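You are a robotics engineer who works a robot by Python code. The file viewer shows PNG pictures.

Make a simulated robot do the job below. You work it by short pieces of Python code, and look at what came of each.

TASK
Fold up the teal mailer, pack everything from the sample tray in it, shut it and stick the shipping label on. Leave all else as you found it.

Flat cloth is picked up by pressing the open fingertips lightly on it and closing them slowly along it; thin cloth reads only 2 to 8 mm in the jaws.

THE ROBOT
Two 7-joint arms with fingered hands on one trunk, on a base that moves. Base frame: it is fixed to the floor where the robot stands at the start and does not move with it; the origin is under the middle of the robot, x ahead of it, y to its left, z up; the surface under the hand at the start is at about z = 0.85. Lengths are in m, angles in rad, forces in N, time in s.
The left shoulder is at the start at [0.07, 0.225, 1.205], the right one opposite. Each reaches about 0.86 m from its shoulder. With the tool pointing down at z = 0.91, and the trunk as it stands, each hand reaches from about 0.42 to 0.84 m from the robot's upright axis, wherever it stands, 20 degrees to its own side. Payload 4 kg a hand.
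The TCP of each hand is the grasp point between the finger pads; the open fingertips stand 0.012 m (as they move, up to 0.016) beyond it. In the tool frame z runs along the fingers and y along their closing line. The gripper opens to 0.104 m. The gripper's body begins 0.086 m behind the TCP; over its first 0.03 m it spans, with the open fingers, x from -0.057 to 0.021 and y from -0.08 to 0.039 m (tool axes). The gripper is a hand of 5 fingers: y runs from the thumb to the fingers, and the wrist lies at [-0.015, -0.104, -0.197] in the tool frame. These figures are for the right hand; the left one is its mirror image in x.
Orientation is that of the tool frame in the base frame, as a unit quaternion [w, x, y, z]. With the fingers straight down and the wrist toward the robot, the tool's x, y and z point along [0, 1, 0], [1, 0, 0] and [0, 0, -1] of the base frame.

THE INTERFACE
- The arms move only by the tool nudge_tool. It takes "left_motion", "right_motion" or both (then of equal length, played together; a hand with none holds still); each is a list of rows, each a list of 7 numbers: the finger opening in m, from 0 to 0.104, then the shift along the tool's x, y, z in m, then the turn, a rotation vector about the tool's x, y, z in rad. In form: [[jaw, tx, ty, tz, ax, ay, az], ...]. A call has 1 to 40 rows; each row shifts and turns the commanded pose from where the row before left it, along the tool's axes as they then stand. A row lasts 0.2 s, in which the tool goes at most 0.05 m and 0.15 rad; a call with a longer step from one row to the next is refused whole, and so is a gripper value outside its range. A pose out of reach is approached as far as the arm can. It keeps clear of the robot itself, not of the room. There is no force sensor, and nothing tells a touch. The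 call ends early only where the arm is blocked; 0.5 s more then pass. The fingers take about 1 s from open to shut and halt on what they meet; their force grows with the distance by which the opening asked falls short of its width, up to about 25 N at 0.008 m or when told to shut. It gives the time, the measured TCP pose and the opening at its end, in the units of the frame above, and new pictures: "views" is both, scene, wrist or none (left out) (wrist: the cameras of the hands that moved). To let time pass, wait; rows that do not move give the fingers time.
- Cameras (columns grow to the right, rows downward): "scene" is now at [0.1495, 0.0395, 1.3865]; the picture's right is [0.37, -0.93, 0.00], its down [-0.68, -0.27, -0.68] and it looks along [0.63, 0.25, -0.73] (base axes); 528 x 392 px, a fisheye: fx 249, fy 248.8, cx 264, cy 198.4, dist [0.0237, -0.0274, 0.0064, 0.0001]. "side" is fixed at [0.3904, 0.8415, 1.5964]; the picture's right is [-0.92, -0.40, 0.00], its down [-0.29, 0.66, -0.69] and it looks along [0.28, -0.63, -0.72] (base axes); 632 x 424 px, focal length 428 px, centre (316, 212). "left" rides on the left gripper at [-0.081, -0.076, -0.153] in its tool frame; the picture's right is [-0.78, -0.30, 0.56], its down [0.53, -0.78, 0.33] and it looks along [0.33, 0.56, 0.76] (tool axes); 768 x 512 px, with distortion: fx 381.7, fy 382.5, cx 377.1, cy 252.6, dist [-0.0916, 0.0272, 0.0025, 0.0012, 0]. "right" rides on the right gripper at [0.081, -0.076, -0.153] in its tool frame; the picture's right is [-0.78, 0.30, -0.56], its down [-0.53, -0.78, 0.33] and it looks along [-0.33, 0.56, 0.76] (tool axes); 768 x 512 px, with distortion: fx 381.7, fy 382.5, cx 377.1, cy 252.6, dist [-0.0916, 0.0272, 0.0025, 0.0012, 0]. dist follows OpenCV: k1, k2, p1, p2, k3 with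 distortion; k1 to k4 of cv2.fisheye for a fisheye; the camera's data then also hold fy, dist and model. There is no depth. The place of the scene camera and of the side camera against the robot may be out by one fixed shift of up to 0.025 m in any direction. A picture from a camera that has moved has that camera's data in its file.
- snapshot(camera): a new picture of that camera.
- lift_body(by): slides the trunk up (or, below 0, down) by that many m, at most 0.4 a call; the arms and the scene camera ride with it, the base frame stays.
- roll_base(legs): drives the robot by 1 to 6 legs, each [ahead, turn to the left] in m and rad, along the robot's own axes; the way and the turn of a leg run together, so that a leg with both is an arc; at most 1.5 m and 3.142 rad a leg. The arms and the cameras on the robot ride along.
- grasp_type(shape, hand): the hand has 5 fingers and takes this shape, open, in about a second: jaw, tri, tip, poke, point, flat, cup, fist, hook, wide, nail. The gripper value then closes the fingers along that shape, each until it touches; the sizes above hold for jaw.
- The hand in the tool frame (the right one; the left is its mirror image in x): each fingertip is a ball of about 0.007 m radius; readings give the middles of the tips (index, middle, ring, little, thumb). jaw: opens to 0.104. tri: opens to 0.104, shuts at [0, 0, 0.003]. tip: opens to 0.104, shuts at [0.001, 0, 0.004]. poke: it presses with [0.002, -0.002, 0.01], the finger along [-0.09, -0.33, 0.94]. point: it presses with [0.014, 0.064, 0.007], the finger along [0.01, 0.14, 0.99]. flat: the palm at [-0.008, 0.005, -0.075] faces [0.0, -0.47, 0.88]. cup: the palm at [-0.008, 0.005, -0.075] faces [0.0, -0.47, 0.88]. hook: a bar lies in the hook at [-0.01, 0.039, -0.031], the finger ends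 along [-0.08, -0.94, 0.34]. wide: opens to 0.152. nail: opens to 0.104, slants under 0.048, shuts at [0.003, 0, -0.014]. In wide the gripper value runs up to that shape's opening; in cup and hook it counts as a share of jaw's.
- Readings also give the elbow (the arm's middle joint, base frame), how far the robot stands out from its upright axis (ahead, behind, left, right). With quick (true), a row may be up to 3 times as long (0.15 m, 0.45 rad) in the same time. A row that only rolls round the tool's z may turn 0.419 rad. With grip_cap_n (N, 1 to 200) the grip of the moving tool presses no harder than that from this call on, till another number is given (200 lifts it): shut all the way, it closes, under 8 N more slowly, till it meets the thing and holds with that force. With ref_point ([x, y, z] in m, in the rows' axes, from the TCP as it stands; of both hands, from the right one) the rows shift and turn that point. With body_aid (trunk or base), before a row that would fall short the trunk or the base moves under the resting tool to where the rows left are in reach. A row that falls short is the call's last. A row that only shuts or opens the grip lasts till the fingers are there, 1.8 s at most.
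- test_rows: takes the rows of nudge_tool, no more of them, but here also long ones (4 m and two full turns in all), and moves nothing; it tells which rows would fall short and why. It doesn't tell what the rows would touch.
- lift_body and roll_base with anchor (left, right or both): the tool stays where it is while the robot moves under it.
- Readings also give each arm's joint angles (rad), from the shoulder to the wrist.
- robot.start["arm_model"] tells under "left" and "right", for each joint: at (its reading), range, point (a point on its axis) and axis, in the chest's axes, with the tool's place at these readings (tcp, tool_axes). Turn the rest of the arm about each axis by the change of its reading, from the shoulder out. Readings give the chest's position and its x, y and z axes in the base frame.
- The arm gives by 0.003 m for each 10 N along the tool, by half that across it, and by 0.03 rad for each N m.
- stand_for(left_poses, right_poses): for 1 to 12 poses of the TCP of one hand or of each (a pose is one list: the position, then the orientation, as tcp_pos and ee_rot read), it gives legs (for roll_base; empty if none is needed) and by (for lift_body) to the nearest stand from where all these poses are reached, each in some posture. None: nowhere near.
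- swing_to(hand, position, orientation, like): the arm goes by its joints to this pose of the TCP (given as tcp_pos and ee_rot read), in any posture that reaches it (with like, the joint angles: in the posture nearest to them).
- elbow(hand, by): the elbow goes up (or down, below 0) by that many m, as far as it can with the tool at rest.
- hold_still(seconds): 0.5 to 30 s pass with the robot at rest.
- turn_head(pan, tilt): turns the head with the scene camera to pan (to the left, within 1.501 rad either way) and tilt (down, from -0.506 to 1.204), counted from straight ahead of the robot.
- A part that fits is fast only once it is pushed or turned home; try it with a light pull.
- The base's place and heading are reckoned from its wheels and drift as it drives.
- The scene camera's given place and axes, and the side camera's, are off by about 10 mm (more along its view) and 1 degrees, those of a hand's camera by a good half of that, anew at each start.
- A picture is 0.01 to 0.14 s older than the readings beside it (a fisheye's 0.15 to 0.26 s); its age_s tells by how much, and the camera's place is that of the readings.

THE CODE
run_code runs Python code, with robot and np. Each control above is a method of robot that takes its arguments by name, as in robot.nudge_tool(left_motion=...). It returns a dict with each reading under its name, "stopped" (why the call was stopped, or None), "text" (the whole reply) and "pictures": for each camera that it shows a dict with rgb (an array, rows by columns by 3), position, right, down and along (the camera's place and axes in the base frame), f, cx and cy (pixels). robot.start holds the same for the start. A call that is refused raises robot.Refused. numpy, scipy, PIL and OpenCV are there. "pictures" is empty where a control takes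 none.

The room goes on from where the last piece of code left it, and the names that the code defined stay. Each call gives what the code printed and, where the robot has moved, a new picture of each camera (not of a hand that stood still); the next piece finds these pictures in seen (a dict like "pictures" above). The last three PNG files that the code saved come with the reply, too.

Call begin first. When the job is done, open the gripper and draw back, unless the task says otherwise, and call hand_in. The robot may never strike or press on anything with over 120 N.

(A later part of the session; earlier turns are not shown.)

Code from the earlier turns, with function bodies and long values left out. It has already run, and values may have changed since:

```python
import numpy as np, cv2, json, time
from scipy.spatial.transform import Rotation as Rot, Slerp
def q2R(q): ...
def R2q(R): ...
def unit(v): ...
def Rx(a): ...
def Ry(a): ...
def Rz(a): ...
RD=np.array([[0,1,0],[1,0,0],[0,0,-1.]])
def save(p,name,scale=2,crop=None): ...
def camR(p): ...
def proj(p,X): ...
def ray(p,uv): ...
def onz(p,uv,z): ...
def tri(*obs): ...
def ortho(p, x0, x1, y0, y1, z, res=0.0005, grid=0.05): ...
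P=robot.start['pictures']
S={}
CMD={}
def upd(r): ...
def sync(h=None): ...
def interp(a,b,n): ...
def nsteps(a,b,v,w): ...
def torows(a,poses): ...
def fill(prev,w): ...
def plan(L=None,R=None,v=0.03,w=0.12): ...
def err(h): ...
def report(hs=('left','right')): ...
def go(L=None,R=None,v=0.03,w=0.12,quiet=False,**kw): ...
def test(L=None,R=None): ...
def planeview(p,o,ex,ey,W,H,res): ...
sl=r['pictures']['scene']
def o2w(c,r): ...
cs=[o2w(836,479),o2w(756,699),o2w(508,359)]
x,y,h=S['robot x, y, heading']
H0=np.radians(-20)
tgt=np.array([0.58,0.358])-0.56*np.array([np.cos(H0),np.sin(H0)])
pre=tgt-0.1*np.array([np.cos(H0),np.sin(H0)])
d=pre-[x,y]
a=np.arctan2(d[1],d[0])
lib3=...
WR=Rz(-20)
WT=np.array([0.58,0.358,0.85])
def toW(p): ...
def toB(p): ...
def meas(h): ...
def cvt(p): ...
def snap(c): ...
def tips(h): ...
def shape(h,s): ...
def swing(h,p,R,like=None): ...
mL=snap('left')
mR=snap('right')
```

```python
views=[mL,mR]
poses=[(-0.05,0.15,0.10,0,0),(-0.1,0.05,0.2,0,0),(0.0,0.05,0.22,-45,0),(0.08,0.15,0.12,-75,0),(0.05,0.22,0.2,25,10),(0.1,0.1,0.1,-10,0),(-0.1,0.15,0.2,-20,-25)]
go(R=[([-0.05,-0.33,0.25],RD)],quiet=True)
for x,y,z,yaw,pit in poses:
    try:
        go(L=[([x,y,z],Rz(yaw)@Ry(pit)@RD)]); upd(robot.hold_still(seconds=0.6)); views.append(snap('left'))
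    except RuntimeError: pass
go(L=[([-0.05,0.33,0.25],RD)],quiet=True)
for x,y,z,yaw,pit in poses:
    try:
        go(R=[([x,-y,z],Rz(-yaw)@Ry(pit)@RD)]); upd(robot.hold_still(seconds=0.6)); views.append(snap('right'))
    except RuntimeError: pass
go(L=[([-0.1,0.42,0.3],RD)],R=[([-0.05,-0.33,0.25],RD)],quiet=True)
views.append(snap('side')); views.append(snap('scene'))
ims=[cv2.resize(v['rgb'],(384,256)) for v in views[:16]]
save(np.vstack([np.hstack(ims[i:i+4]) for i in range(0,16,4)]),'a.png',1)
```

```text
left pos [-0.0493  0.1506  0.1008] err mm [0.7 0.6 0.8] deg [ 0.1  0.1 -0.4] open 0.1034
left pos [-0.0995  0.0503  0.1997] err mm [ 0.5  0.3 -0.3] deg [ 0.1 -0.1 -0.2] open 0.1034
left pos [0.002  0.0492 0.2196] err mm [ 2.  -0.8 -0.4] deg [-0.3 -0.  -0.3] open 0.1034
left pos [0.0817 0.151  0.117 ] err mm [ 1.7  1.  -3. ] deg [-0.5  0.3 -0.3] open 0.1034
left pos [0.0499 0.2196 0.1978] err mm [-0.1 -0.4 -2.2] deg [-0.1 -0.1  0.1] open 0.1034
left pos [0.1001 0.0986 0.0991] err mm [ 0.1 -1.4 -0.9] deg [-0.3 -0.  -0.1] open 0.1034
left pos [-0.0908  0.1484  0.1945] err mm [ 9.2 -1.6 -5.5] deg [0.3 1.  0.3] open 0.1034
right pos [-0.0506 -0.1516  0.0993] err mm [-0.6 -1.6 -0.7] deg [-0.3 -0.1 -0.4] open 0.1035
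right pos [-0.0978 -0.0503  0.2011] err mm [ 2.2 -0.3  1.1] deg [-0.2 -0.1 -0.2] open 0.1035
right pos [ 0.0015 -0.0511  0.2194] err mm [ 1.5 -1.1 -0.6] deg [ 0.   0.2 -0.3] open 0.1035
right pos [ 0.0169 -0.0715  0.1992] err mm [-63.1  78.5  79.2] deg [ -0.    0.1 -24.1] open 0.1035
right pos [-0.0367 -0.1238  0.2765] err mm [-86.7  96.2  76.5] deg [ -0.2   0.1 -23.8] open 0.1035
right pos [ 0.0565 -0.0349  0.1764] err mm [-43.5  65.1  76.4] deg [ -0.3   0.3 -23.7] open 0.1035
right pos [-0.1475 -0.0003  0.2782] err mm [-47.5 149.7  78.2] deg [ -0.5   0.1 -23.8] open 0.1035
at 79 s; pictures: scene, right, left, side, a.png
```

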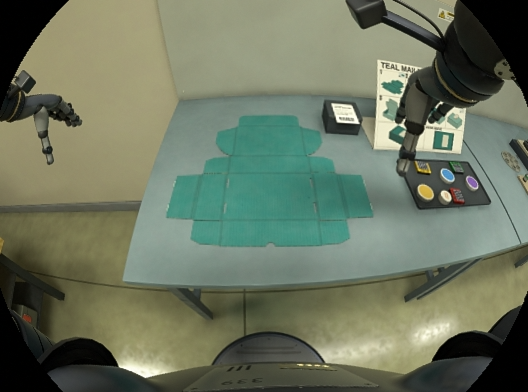

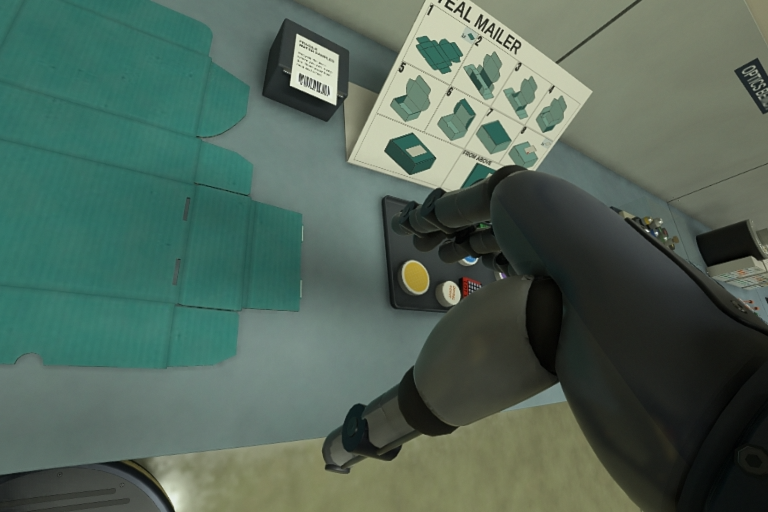

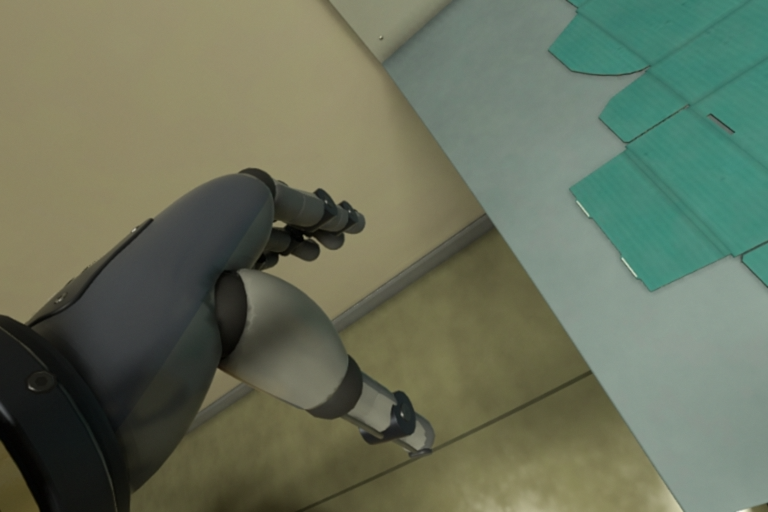

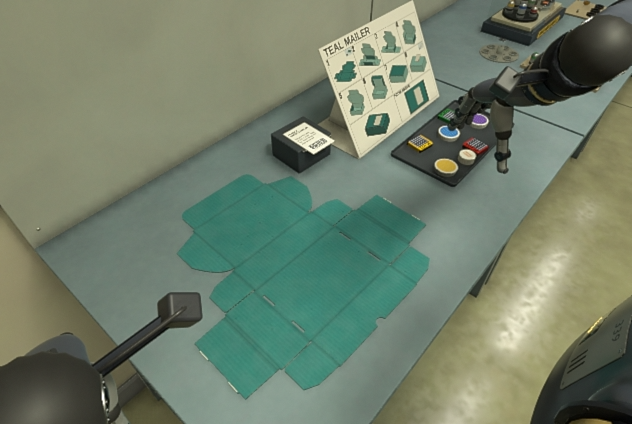

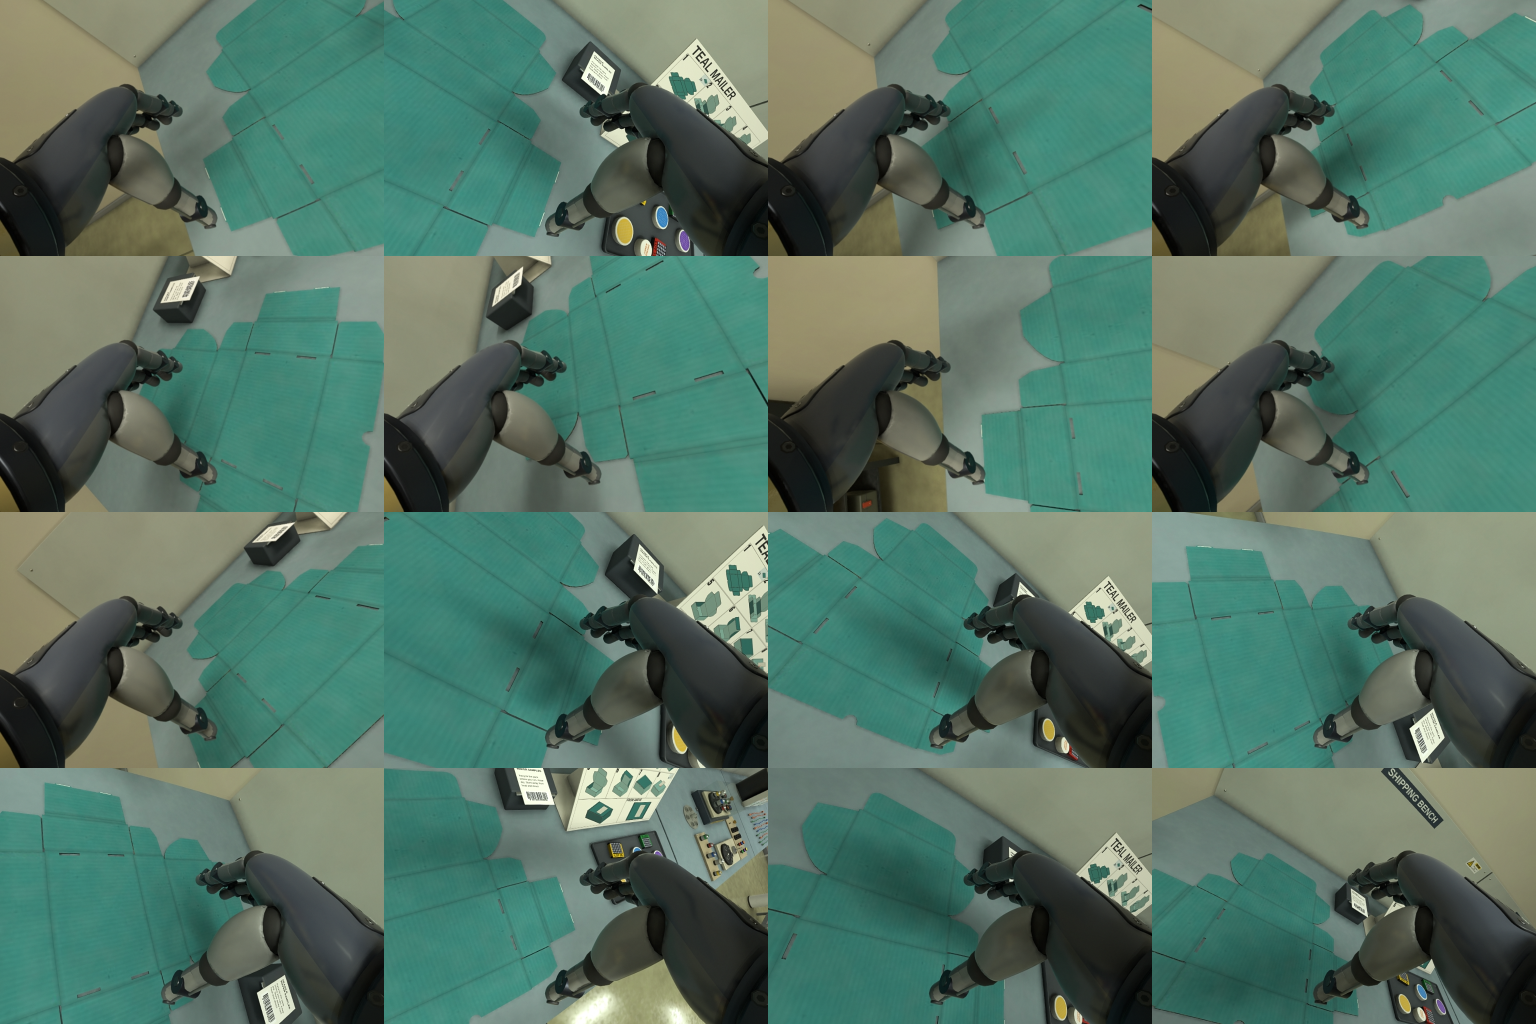

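```python
r=upd(robot.hold_still(seconds=0.5)); print(r['text']); report(); sync()
lib4=r'''
AM=robot.start['arm_model']
def fk(h,q,full=False):
    m=AM[h]; R=np.eye(3); t=np.zeros(3); pts=[]
    for i in range(7):
        a=np.array(m['axis'][i]); a=a/np.linalg.norm(a); p=np.array(m['point'][i])
        pts.append(R@p+t)
        Ri=Rot.from_rotvec(a*(q[i]-m['at'][i])).as_matrix()
        t=t+R@(p-Ri@p); R=R@Ri
    C=np.array(S['chest axes']).T; c=np.array(S['chest position'])
    pos=toW(C@(R@np.array(m['tcp'])+t)+c); RR=WR.T@C@R@np.array(m['tool_axes']).T
    if full: return pos,RR,np.array([toW(C@p+c) for p in pts])
    return pos,RR
from scipy.optimize import least_squares
def ik(h,p,R,q0=None,reg=0.02,margin=0.06):
    q0=np.array(S[h+'_joint angles'] if q0 is None else q0,float); rg=np.array(AM[h]['range']); lo=rg[:,0]+margin; hi=rg[:,1]-margin
    def f(q):
        a,B=fk(h,q); return np.r_[(a-p)*10,Rot.from_matrix(B@R.T).as_rotvec()*2,reg*(q-q0)]
    s=least_squares(f,np.clip(q0,lo+1e-4,hi-1e-4),bounds=(lo,hi),max_nfev=60)
    return s.x,np.linalg.norm(s.fun[:3])/10,np.degrees(np.linalg.norm(s.fun[3:6])/2)
'''
open('lib4.py','w').write(lib4); exec(lib4)
for h in('left','right'):
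    a,B=fk(h,S[h+'_joint angles']); print(h,a,meas(h)[0],np.degrees(Rot.from_matrix(B@meas(h)[1].T).magnitude()))
print(test(R=[([0.08,-0.15,0.15],Rz(75)@RD)]))
```

```text
t: 79.6
left_tcp_pos: [0.6373, 0.7838, 1.1437]
left_ee_rot: [-0.007, 0.817, 0.576, -0.005]
left_opening: 0.1034
left_shape: jaw
left_fingertips: [[-0.0062, 0.0571, 0.003], [0.0105, 0.0585, 0.0039], [0.0276, 0.0602, 0.0], [0.0434, 0.0573, -0.0191], [-0.0002, -0.0586, 0.0018]]
left_joint angles: [1.326, 1.504, -0.859, 1.969, 1.456, -1.447, 0.459]
left_elbow: [0.3515, 1.0306, 1.2081]
right_tcp_pos: [0.3542, 0.2435, 1.179]
right_ee_rot: [0.0, 0.919, 0.393, 0.0]
right_opening: 0.1035
right_shape: jaw
right_fingertips: [[0.0056, 0.0581, 0.0032], [-0.0111, 0.0584, 0.0038], [-0.0279, 0.0583, -0.0002], [-0.0433, 0.0569, -0.0188], [-0.0004, -0.0585, 0.0011]]
right_joint angles: [2.304, 0.86, -1.639, 2.351, -1.51, 1.773, -1.323]
right_elbow: [0.1218, 0.0317, 1.3596]
trunk travel left (down, up): [-0.701, 0.239]
robot x, y, heading: [0.0536, 0.5463, -0.353]
stands out: [0.542, 0.27, 0.619, 0.527]
chest position: [0.0553, 0.5489, 1.2062]
chest axes: [[0.9382, -0.3462, -0.0001], [0.3462, 0.9382, -0.0001], [0.0002, 0.0, 1.0]]
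head pan, tilt: [-0.002, 0.948]
left pos [-0.0918  0.4197  0.2937] err mm [ 8.2 -0.3 -6.3] deg [-0.   1.   0.4] open 0.1034
right pos [-0.173  -0.1848  0.329 ] err mm [-123.   145.2   79. ] deg [  0.    0.  -23.7] open 0.1035
left [-0.0915  0.4207  0.2948] [-0.0918  0.4197  0.2937] 0.1724748715889331
right [-0.1722 -0.1845  0.3298] [-0.173  -0.1848  0.329 ] 0.08478265825011456
right hand would fall short: row 1 (row 1: joint 7 at its end (1 is at the shoulder); short by 0.096 m and 0.541 rad; another posture of the arm reaches the last pose; with body_aid the robot looks for a place from which the rows are in reach)
right fingertips at the last pose, as now bent (base frame): [[0.632, 0.241, 0.995], [0.647, 0.232, 0.994], [0.661, 0.222, 0.998], [0.672, 0.212, 1.017], [0.57, 0.142, 0.996]]
at 80 s; pictures: scene, side
```

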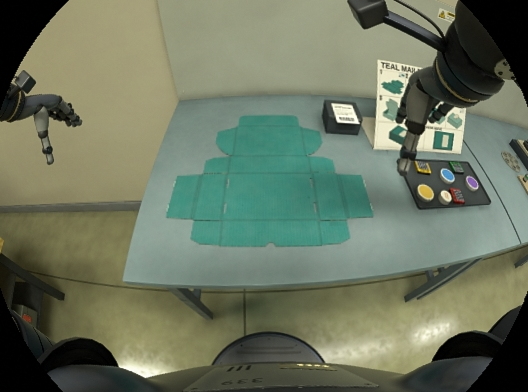

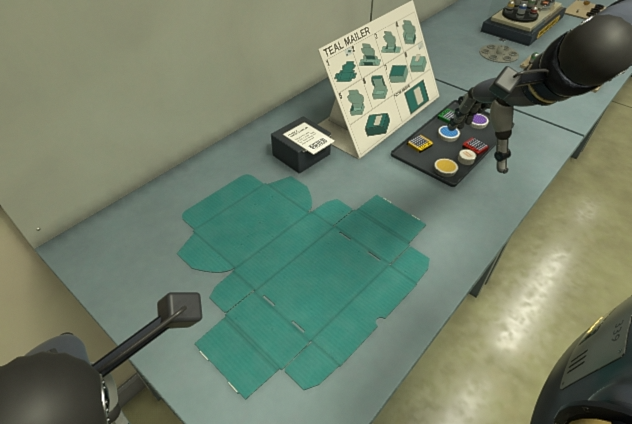

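```python
lib5=r'''
def extra(r):
    known=('t:','left_','right_','trunk travel','robot x','stands out','chest ','head pan')
    return [l for l in r['text'].split('\n') if l.strip() and not l.startswith(known)]
class Short(Exception): pass
def go(L=None,R=None,v=0.03,w=0.12,quiet=False,tol=0.02,**kw):
    out=plan(L,R,v,w); return play(out,quiet,tol,**kw)
def play(out,quiet=False,tol=0.02,**kw):
    n=len(next(iter(out.values())))
    for i in range(0,n,40):
        args={h+'_motion':torows(CMD[h],out[h][i:i+40]) for h in out}
        r=upd(robot.nudge_tool(**args,**kw))
        for h in out: CMD[h]=list(out[h][i:i+40][-1])
        ex=extra(r); bad=r.get('stopped') or any('short' in l for l in ex) or any(np.linalg.norm(err(h)[0])>tol for h in out)
        if ex: print('NOTE:',ex)
        if bad:
            report(list(out))
            for h in out: sync(h)
            raise Short(str(r.get('stopped')))
    if not quiet: report(list(out))
    return r
def wait(s=0.6): return upd(robot.hold_still(seconds=s))
'''
open('lib5.py','w').write(lib5); exec(lib5)
go(R=[([-0.08,-0.25,0.3],RD)])
q,e1,e2=ik('right',np.array([-0.08,-0.25,0.3]),RD,[0.9,1.1,-0.5,2.1,1.1,-1.6,0.6]); print(q,e1,e2)
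r=swing('right',[-0.08,-0.25,0.3],RD,like=q); print(S['right_joint angles'],extra(r))
```

```text
NOTE: ["right joints allow a turn about the tool's z of: [5.411, -0.698]"]
right pos [-0.0799 -0.2512  0.2966] err mm [ 0.1 -1.2 -3.4] deg [-0.3  0.   0. ] open 0.1035
[ 1.1942  0.8927 -0.5736  2.1571  1.125  -1.9379  0.8689] 1.1869023181143604e-05 0.004747622056035208
right pos [-0.0803 -0.2502  0.3009] err mm [-0.3 -0.2  0.9] deg [-0.2 -0.   0.2] open 0.1035
[1.543, 1.08, -1.026, 2.155, 1.286, -1.676, 0.969] []
at 87 s; pictures: scene, right, side
```

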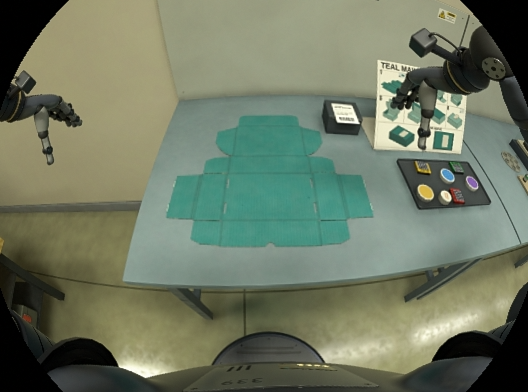

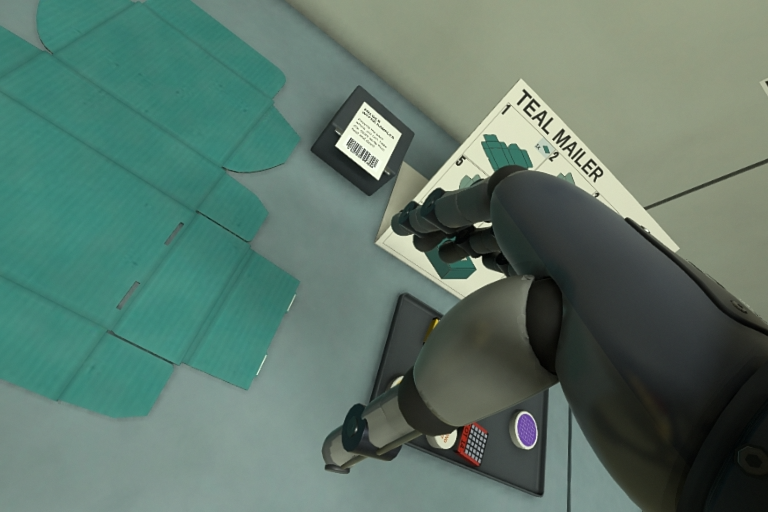

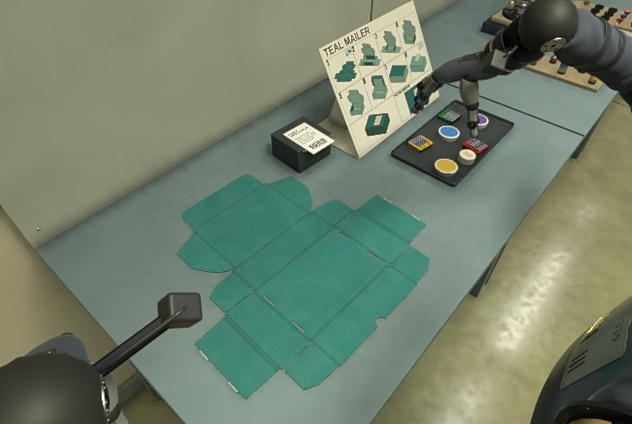

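```python
views.append(snap('right'))
go(R=[([0.05,-0.15,0.2],Rz(40)@RD),([0.08,-0.15,0.14],Rz(75)@RD)]); wait(); views.append(snap('right'))
go(R=[([0.05,-0.22,0.2],Rz(-20)@Ry(10)@RD)]); wait(); views.append(snap('right'))
go(R=[([-0.08,-0.25,0.25],RD)])
def teal(rgb):
    f=rgb.astype(np.float32)+4; return np.clip(((f[...,1]-f[...,0])/(f[...,1]+f[...,0])-0.1)/0.2,0,1)
handmask={}
for h in('left','right'):
    st=np.array([v['rgb'].astype(np.float32) for v in views if v['name']==h]); 
    m=np.zeros((512,768),np.uint8)
    poly=np.array([(385,205),(440,180),(510,158),(630,210),(768,300),(768,512),(640,512),(550,395),(440,445),(335,482),(315,440),(400,365),(450,290),(385,240)])
    if h=='left': poly=np.c_[755-poly[:,0],poly[:,1]]; poly[:,0]=np.where(poly[:,0]<0,0,poly[:,0]); poly[:,1]-=5
    cv2.fillPoly(m,[poly.astype(np.int32)],1); handmask[h]=cv2.dilate(m,np.ones((21,21),np.uint8))
CAL={k:np.zeros(6) for k in('left','right','side','scene')}
def applycal(p,c=None):
    c=CAL[p['name']] if c is None else c
    raw=p.get('raw') or {k:p[k] for k in('position','right','down','along')}
    q=dict(p); q['raw']=raw; R=camR(raw)
    q['position']=np.array(raw['position'])+R.T@c[:3]
    R2=Rot.from_rotvec(c[3:]).as_matrix().T@R
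    q['right'],q['down'],q['along']=R2
    return q
RES=0.0005; X1=0.42; Y1=0.33
def tortho(v,z):
    v=applycal(v); t=teal(v['rgb']); ok=np.ones(t.shape,np.float32)
    if v['name'] in handmask: ok[handmask[v['name']]>0]=0
    ok[:3]=0;ok[-3:]=0;ok[:,:3]=0;ok[:,-3:]=0
    o=ortho(dict(v,rgb=np.dstack([t,ok,ok])),-0.2,X1,-Y1,Y1,z,RES,0)
    return o[...,0],o[...,1]>0.99
half=[(-0.085,0.274),(0.065,0.274),(0.125,0.194),(-0.145,0.194),(0.268,0.175),(0.3,0.11),(0.36,0.1),(0.145,0.125),(0.03,0.116),(-0.05,0.116),(-0.09,0.195),(0.07,0.195)]
FE=[(x,s*y) for x,y in half for s in(1,-1)]+[(-0.155,0)]
def match(ref,z):
    obs=[]
    for i,v in enumerate(views):
        o,ok=tortho(v,z); vv=applycal(v)
        for j,(x,y) in enumerate(FE):
            r=int((X1-x)/RES); c=int((Y1-y)/RES); H=44; M=36 if v['name']!='scene' else 60
            if not ok[r-H-10:r+H+10,c-H-10:c+H+10].all(): continue
            T=cv2.GaussianBlur(ref,(0,0),1)[r-H:r+H+1,c-H:c+H+1]
            r0=max(r-H-M,0); c0=max(c-H-M,0)
            m=cv2.matchTemplate(cv2.GaussianBlur(o[r0:r+H+M+1,c0:c+H+M+1],(0,0),1.5),T,cv2.TM_CCOEFF_NORMED)
            _,sc,_,(cc,rr)=cv2.minMaxLoc(m)
            if sc<0.7: continue
            X=[X1-(r0+rr+H)*RES,Y1-(c0+cc+H)*RES,z]
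            obs.append((i,j,proj(vv,X)[0]))
    return obs
names=['left','right','side','scene']
def ba(obs,z0):
    nv=len(views)
    def un(x): return {n:x[6*i:6*i+6] for i,n in enumerate(names)},x[24:27],x[27:].reshape(-1,2)
    def f(x):
        C,z,F=un(x); Z=z[0]+F@z[1:]; res=[]
        for i in range(nv):
            ob=[o for o in obs if o[0]==i]
            if not ob: continue
            js=[o[1] for o in ob]
            res.append((proj(applycal(views[i],C[views[i]['name']]),np.c_[F[js],Z[js]])-np.array([o[2] for o in ob])).ravel())
        pr=[x[6*i:6*i+3]/(0.006 if i<2 else 0.02) for i in range(4)]+[x[6*i+3:6*i+6]/(0.012 if i<2 else 0.02) for i in range(4)]+[z[1:]/0.002,((F-np.array(FE))/0.05).ravel()]
        return np.concatenate(res+pr)
    s=least_squares(f,np.r_[np.concatenate([CAL[n] for n in names]),z0,0,0,np.array(FE).ravel()],loss='soft_l1')
    print('rms',np.sqrt(np.mean(s.fun[:2*len(obs)]**2)),np.median(np.abs(s.fun[:2*len(obs)])),len(obs)); return un(s.x)
z=0.002; ref,_=tortho(views[16],z)
for it in range(3):
    obs=match(ref,z); C,zz,F=ba(obs,z); z=zz[0]; CAL.update(C); print(zz,C)
    os_=[tortho(v,z) for v in views if v['name'] in('left','right')]
    ref=(sum(o*k for o,k in os_)/np.maximum(sum(k.astype(np.float32) for o,k in os_),1e-3)).astype(np.float32)
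def rgbo(v):
    v=applycal(v); return ortho(v,-0.2,X1,-Y1,Y1,z,RES,0).astype(np.float32)
mos=sum(rgbo(v)*k[...,None] for v,(o,k) in zip([v for v in views if v['name'] in('left','right')],os_))/np.maximum(sum(k.astype(np.float32) for o,k in os_),1e-3)[...,None]
save(np.clip((mos-30)*1.8,0,255).astype(np.uint8),'a.png',1)
```

```text
NOTE: ["right joints allow a turn about the tool's z of: [3.316, -0.698]"]
right pos [ 0.082  -0.1505  0.1396] err mm [ 2.  -0.5 -0.4] deg [-0.   0.2 -0.3] open 0.1035
NOTE: ["right joints allow a turn about the tool's z of: [1.745, -2.269]"]
right pos [ 0.05   -0.2213  0.1991] err mm [ 0.  -1.3 -0.9] deg [ 0.1 -0.1 -0.1] open 0.1035
NOTE: ["right joints allow a turn about the tool's z of: [2.269, -3.84]"]
right pos [-0.0812 -0.2489  0.2481] err mm [-1.2  1.1 -1.9] deg [ 0.1  0.1 -0.1] open 0.1035
rms 2.062742188397363 0.4229945257430785 220
[0.0032 0.0006 0.0002] {'left': array([ 0.0004,  0.0035, -0.0046, -0.0065,  0.0022,  0.0024]), 'right': array([-0.0019, -0.0001,  0.0024, -0.0064,  0.0007,  0.0024]), 'side': array([ 0.0081,  0.0053, -0.0093, -0.0012,  0.0089, -0.0014]), 'scene': array([-0.0593, -0.0088,  0.0164, -0.0145,  0.0743, -0.0339])}
rms 1.464790302035182 0.32697849892925035 218
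[ 0.0035 -0.001  -0.0009] {'left': array([ 0.0007,  0.0035, -0.0056, -0.0057,  0.0028,  0.0042]), 'right': array([-0.0019,  0.0003,  0.0037, -0.0075,  0.0009,  0.0051]), 'side': array([ 0.0123,  0.0047, -0.0101, -0.0021,  0.0064,  0.0025]), 'scene': array([-0.0331, -0.0101,  0.0032, -0.0084,  0.029 , -0.0137])}
rms 1.5645612591706257 0.3396052928368931 217
[ 0.0032 -0.0007 -0.0012] {'left': array([ 0.0012,  0.0036, -0.0054, -0.0057,  0.0024,  0.004 ]), 'right': array([-0.0019,  0.0002,  0.004 , -0.0079,  0.0005,  0.0046]), 'side': array([ 0.0144,  0.0053, -0.0104, -0.0017,  0.0044,  0.0027]), 'scene': array([-0.0232, -0.0193, -0.0047, -0.0207,  0.0117, -0.0088])}
at 96 s; pictures: scene, right, side, a.png
```

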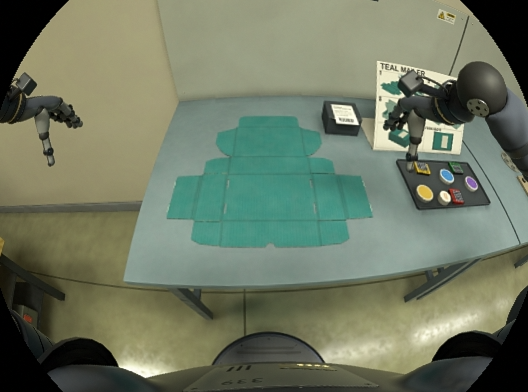

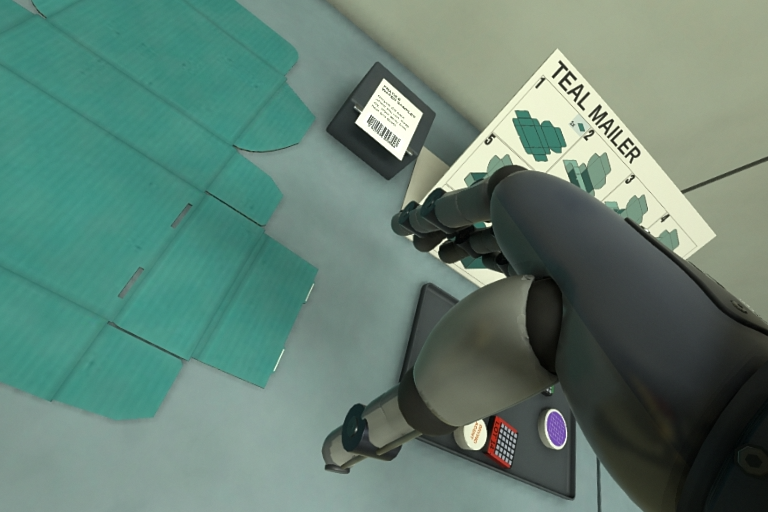

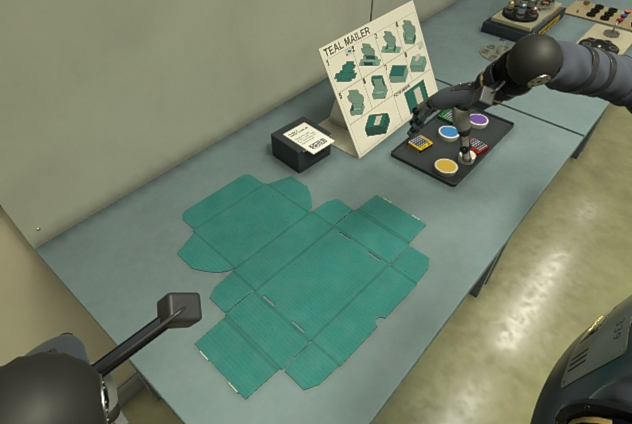

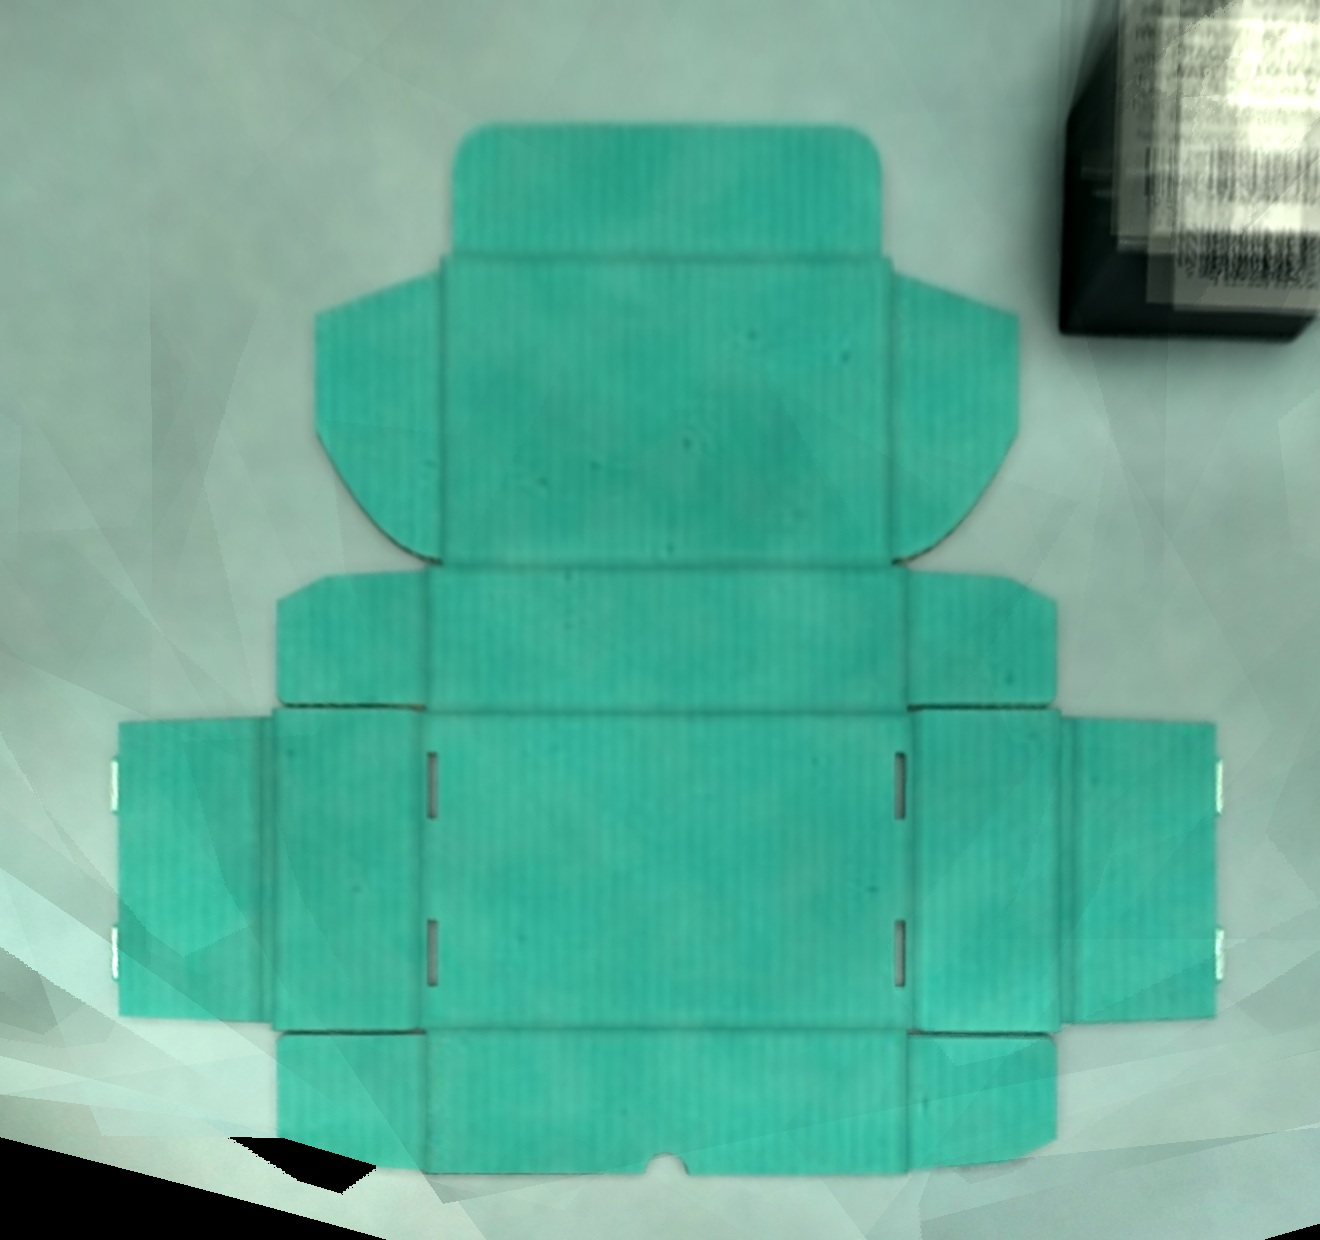

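```python
# refit scene camera by hand-picked points later; shift frame
sc0=views[17]; save(sc0,'c.png',5,(150,100,390,260))
dW=np.array([-0.0153,-0.0037,0.0]); 
pL,pR=[list(CMD[h]) for h in('left','right')]
WT=WT+WR@dW
for h in CMD: CMD[h][0]=CMD[h][0]-dW
for v in views: v['position']=v['position']-dW
_snap0=snap
def snap(c):
    r=robot.snapshot(camera=c); q=cvt(r['pictures'][c]); q['name']=c
    if c in('left','right'): q['tool']=meas(c)
    return applycal(q)
def extra(r):
    known=('t:','left_','right_','trunk travel','robot x','stands out','chest ','head pan','left joints allow','right joints allow')
    return [l for l in r['text'].split('\n') if l.strip() and not l.startswith(known)]
CAMT={}
for h in('left','right'):
    v=applycal([v for v in views if v['name']==h][2]); p,R=v['tool']; p=p-dW
    CAMT[h]=(R.T@(v['position']-p), camR(v)@R); print(h,CAMT[h])
def virt(h,p,R):
    v=dict([v for v in views if v['name']==h][2]); v['position']=np.array(p)+R@CAMT[h][0]; v['right'],v['down'],v['along']=CAMT[h][1]@R.T; return v
TIPS={}
for s in['nail']:
    shape('right',s)
    for j in[0.104,0.07,0.048,0.03,0.015,0.0]:
        go(R=[(None,None,j)],quiet=True); wait(0.8); TIPS[s,j]=np.array(S['right_fingertips']); print(s,j,S['right_opening'],S['right_fingertips'])
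go(R=[([0.0,-0.05,0.15],RD,0.03)])
Rl=Rx(-40)@Rz(-60)@RD
for pl in([-0.0,0.13,0.15],):
    print(ik('left',np.array(pl),Rl), virt('left',pl,Rl)['position'], proj(virt('left',pl,Rl),tips('right')))
```

```text
left (array([-0.0815, -0.0823, -0.1565]), array([[-0.7734, -0.3012,  0.5577],
       [ 0.5371, -0.7788,  0.3241],
       [ 0.3367,  0.5502,  0.7642]]))
right (array([ 0.0831, -0.0745, -0.148 ]), array([[-0.7775,  0.2921, -0.557 ],
       [-0.5292, -0.7825,  0.3283],
       [-0.34  ,  0.5498,  0.7629]]))
nail 0.104 0.104 [[-0.0002, 0.0576, 0.0024], [-0.0089, -0.0036, -0.047], [-0.0254, -0.0076, -0.0552], [-0.0356, -0.0077, -0.0607], [-0.0003, -0.0599, 0.0018]]
nail 0.07 0.071 [[-0.0001, 0.0416, 0.0028], [-0.0089, -0.0036, -0.047], [-0.0256, -0.0069, -0.0551], [-0.0371, -0.008, -0.0619], [0.0001, -0.0434, 0.0024]]
nail 0.048 0.0476 [[0.0009, 0.0312, -0.0137], [-0.0089, -0.0036, -0.047], [-0.0248, -0.0071, -0.0554], [-0.0356, -0.0085, -0.0617], [0.0008, -0.0321, -0.0138]]
nail 0.03 0.0301 [[0.0025, 0.0233, -0.014], [-0.0089, -0.0036, -0.047], [-0.0248, -0.0071, -0.0554], [-0.0356, -0.0085, -0.0617], [0.0018, -0.0227, -0.0145]]
nail 0.015 0.0147 [[0.0034, 0.0135, -0.0138], [-0.0095, -0.0041, -0.047], [-0.0249, -0.0063, -0.0553], [-0.0374, -0.008, -0.0608], [0.0034, -0.0155, -0.0145]]
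nail 0.0 0.0 [[0.0042, 0.003, -0.0145], [-0.008, -0.0039, -0.0543], [-0.0252, -0.0073, -0.0625], [-0.0364, -0.0071, -0.0678], [0.002, -0.0062, -0.0148]]
right pos [ 0.0024 -0.0483  0.1508] err mm [2.4 1.7 0.8] deg [-0.2  0.1 -0.2] open 0.03
(array([ 0.6216,  0.7758, -0.5347,  1.6643,  1.9445, -0.9522, -0.6558]), np.float64(2.4250091613209274e-05), np.float64(0.01694305033154319)) [-0.1118  0.2539  0.2503] [[438.7336 170.9366]
 [461.8865 121.2398]
 [467.9569 106.8844]
 [469.5835  96.9653]
 [489.9027 159.2214]]
at 110 s; pictures: scene, right, side, c.png
```

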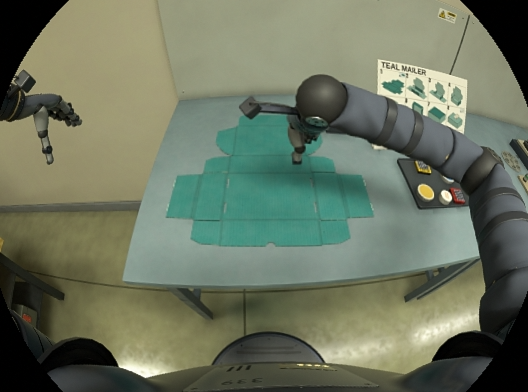

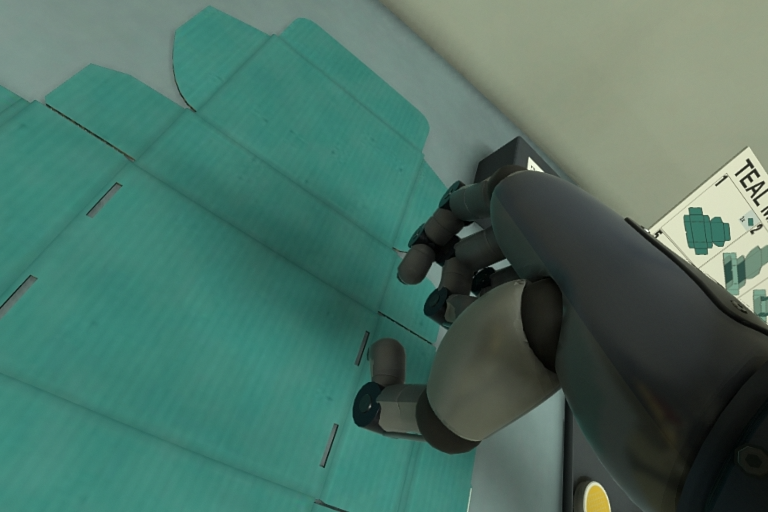

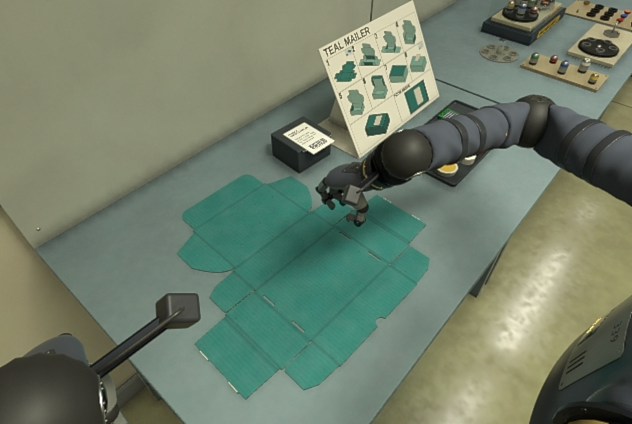

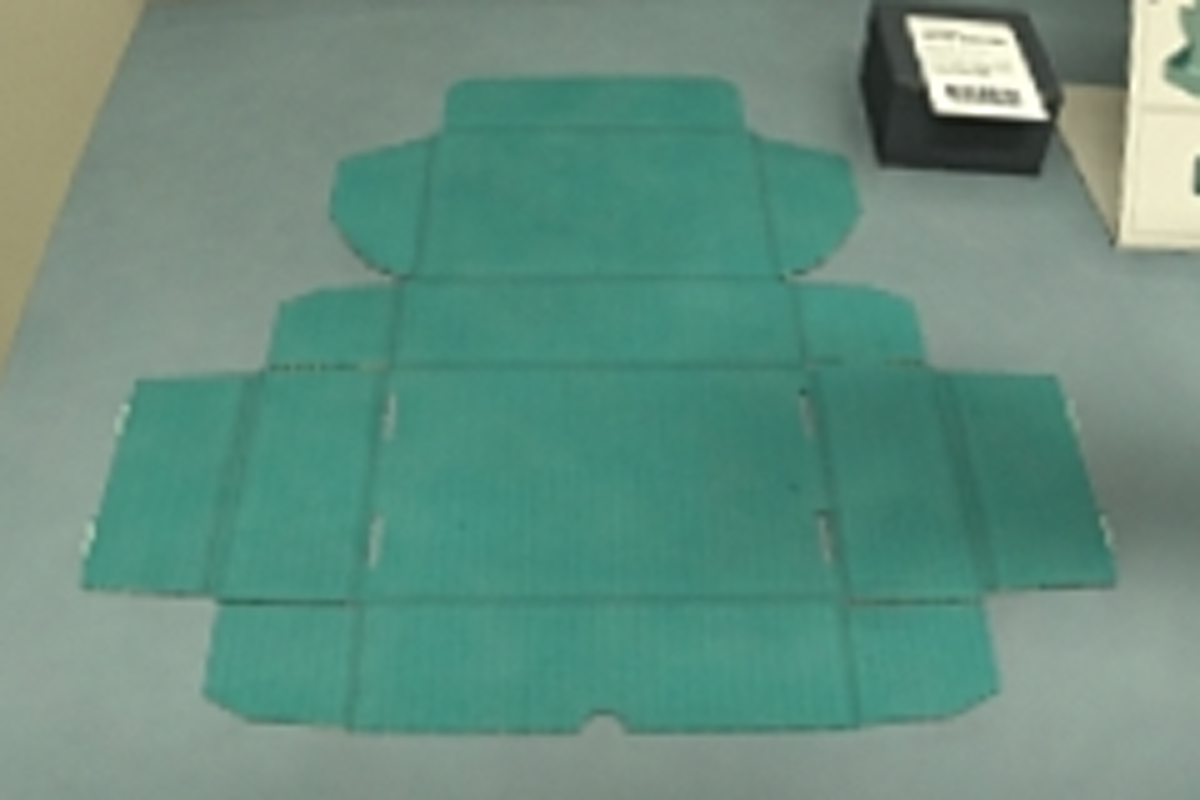

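```python
px=np.array([(83,588),(137,380),(1057,376),(1115,584),(349,731),(857,727),(203,693),(999,690),(280,302),(916,297),(337,160),(850,155),(440,132),(748,130),(357,601),(845,598),(388,368),(806,364)])
px=(px+0.5)/5-0.5+[150,100]
X=np.array([(-.0735,.274),(.0735,.274),(.0735,-.274),(-.0735,-.274),(-.152,.12),(-.152,-.12),(-.135,.195),(-.135,-.195),(.135,.195),(.135,-.195),(.277,.176),(.277,-.176),(.306,.111),(.306,-.111),(-.079,.12),(-.079,-.12),(.079,.12),(.079,-.12)]); X=np.c_[X,np.full(len(X),0.003)]
def f(c): return np.r_[(proj(applycal(sc0,c),X)-px).ravel(),c[:3]/0.02*0.5,c[3:]/0.02*0.5]
s=least_squares(f,np.zeros(6)); print(s.x,np.abs(s.fun[:-6]).mean()); CAL['scene']=s.x
go(L=[([0.0,0.25,0.2],Rz(-40)@RD),([0.09,0.09,0.12],Rl)])
wait(); a=snap('left'); print(proj(a,tips('right')))
go(R=[(None,None,0.104)]); wait(); b=snap('left')
save(a,'a.png',2); save(b,'b.png',2)
```

```text
[-0.0049  0.0041 -0.0089  0.0182 -0.0149  0.0009] 0.3147435504418945
left pos [0.0896 0.0893 0.1211] err mm [-0.4 -0.7  1.1] deg [ 0.2  0.  -0.4] open 0.1034
[[532.4949 122.6671]
 [571.2928  50.957 ]
 [575.8747  33.8598]
 [574.8668  22.6241]
 [613.3324 102.3604]]
right pos [ 0.0005 -0.049   0.1507] err mm [0.5 1.  0.7] deg [ 0.2  0.1 -0. ] open 0.0984
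at 120 s; pictures: scene, right, left, side, a.png, b.png
```

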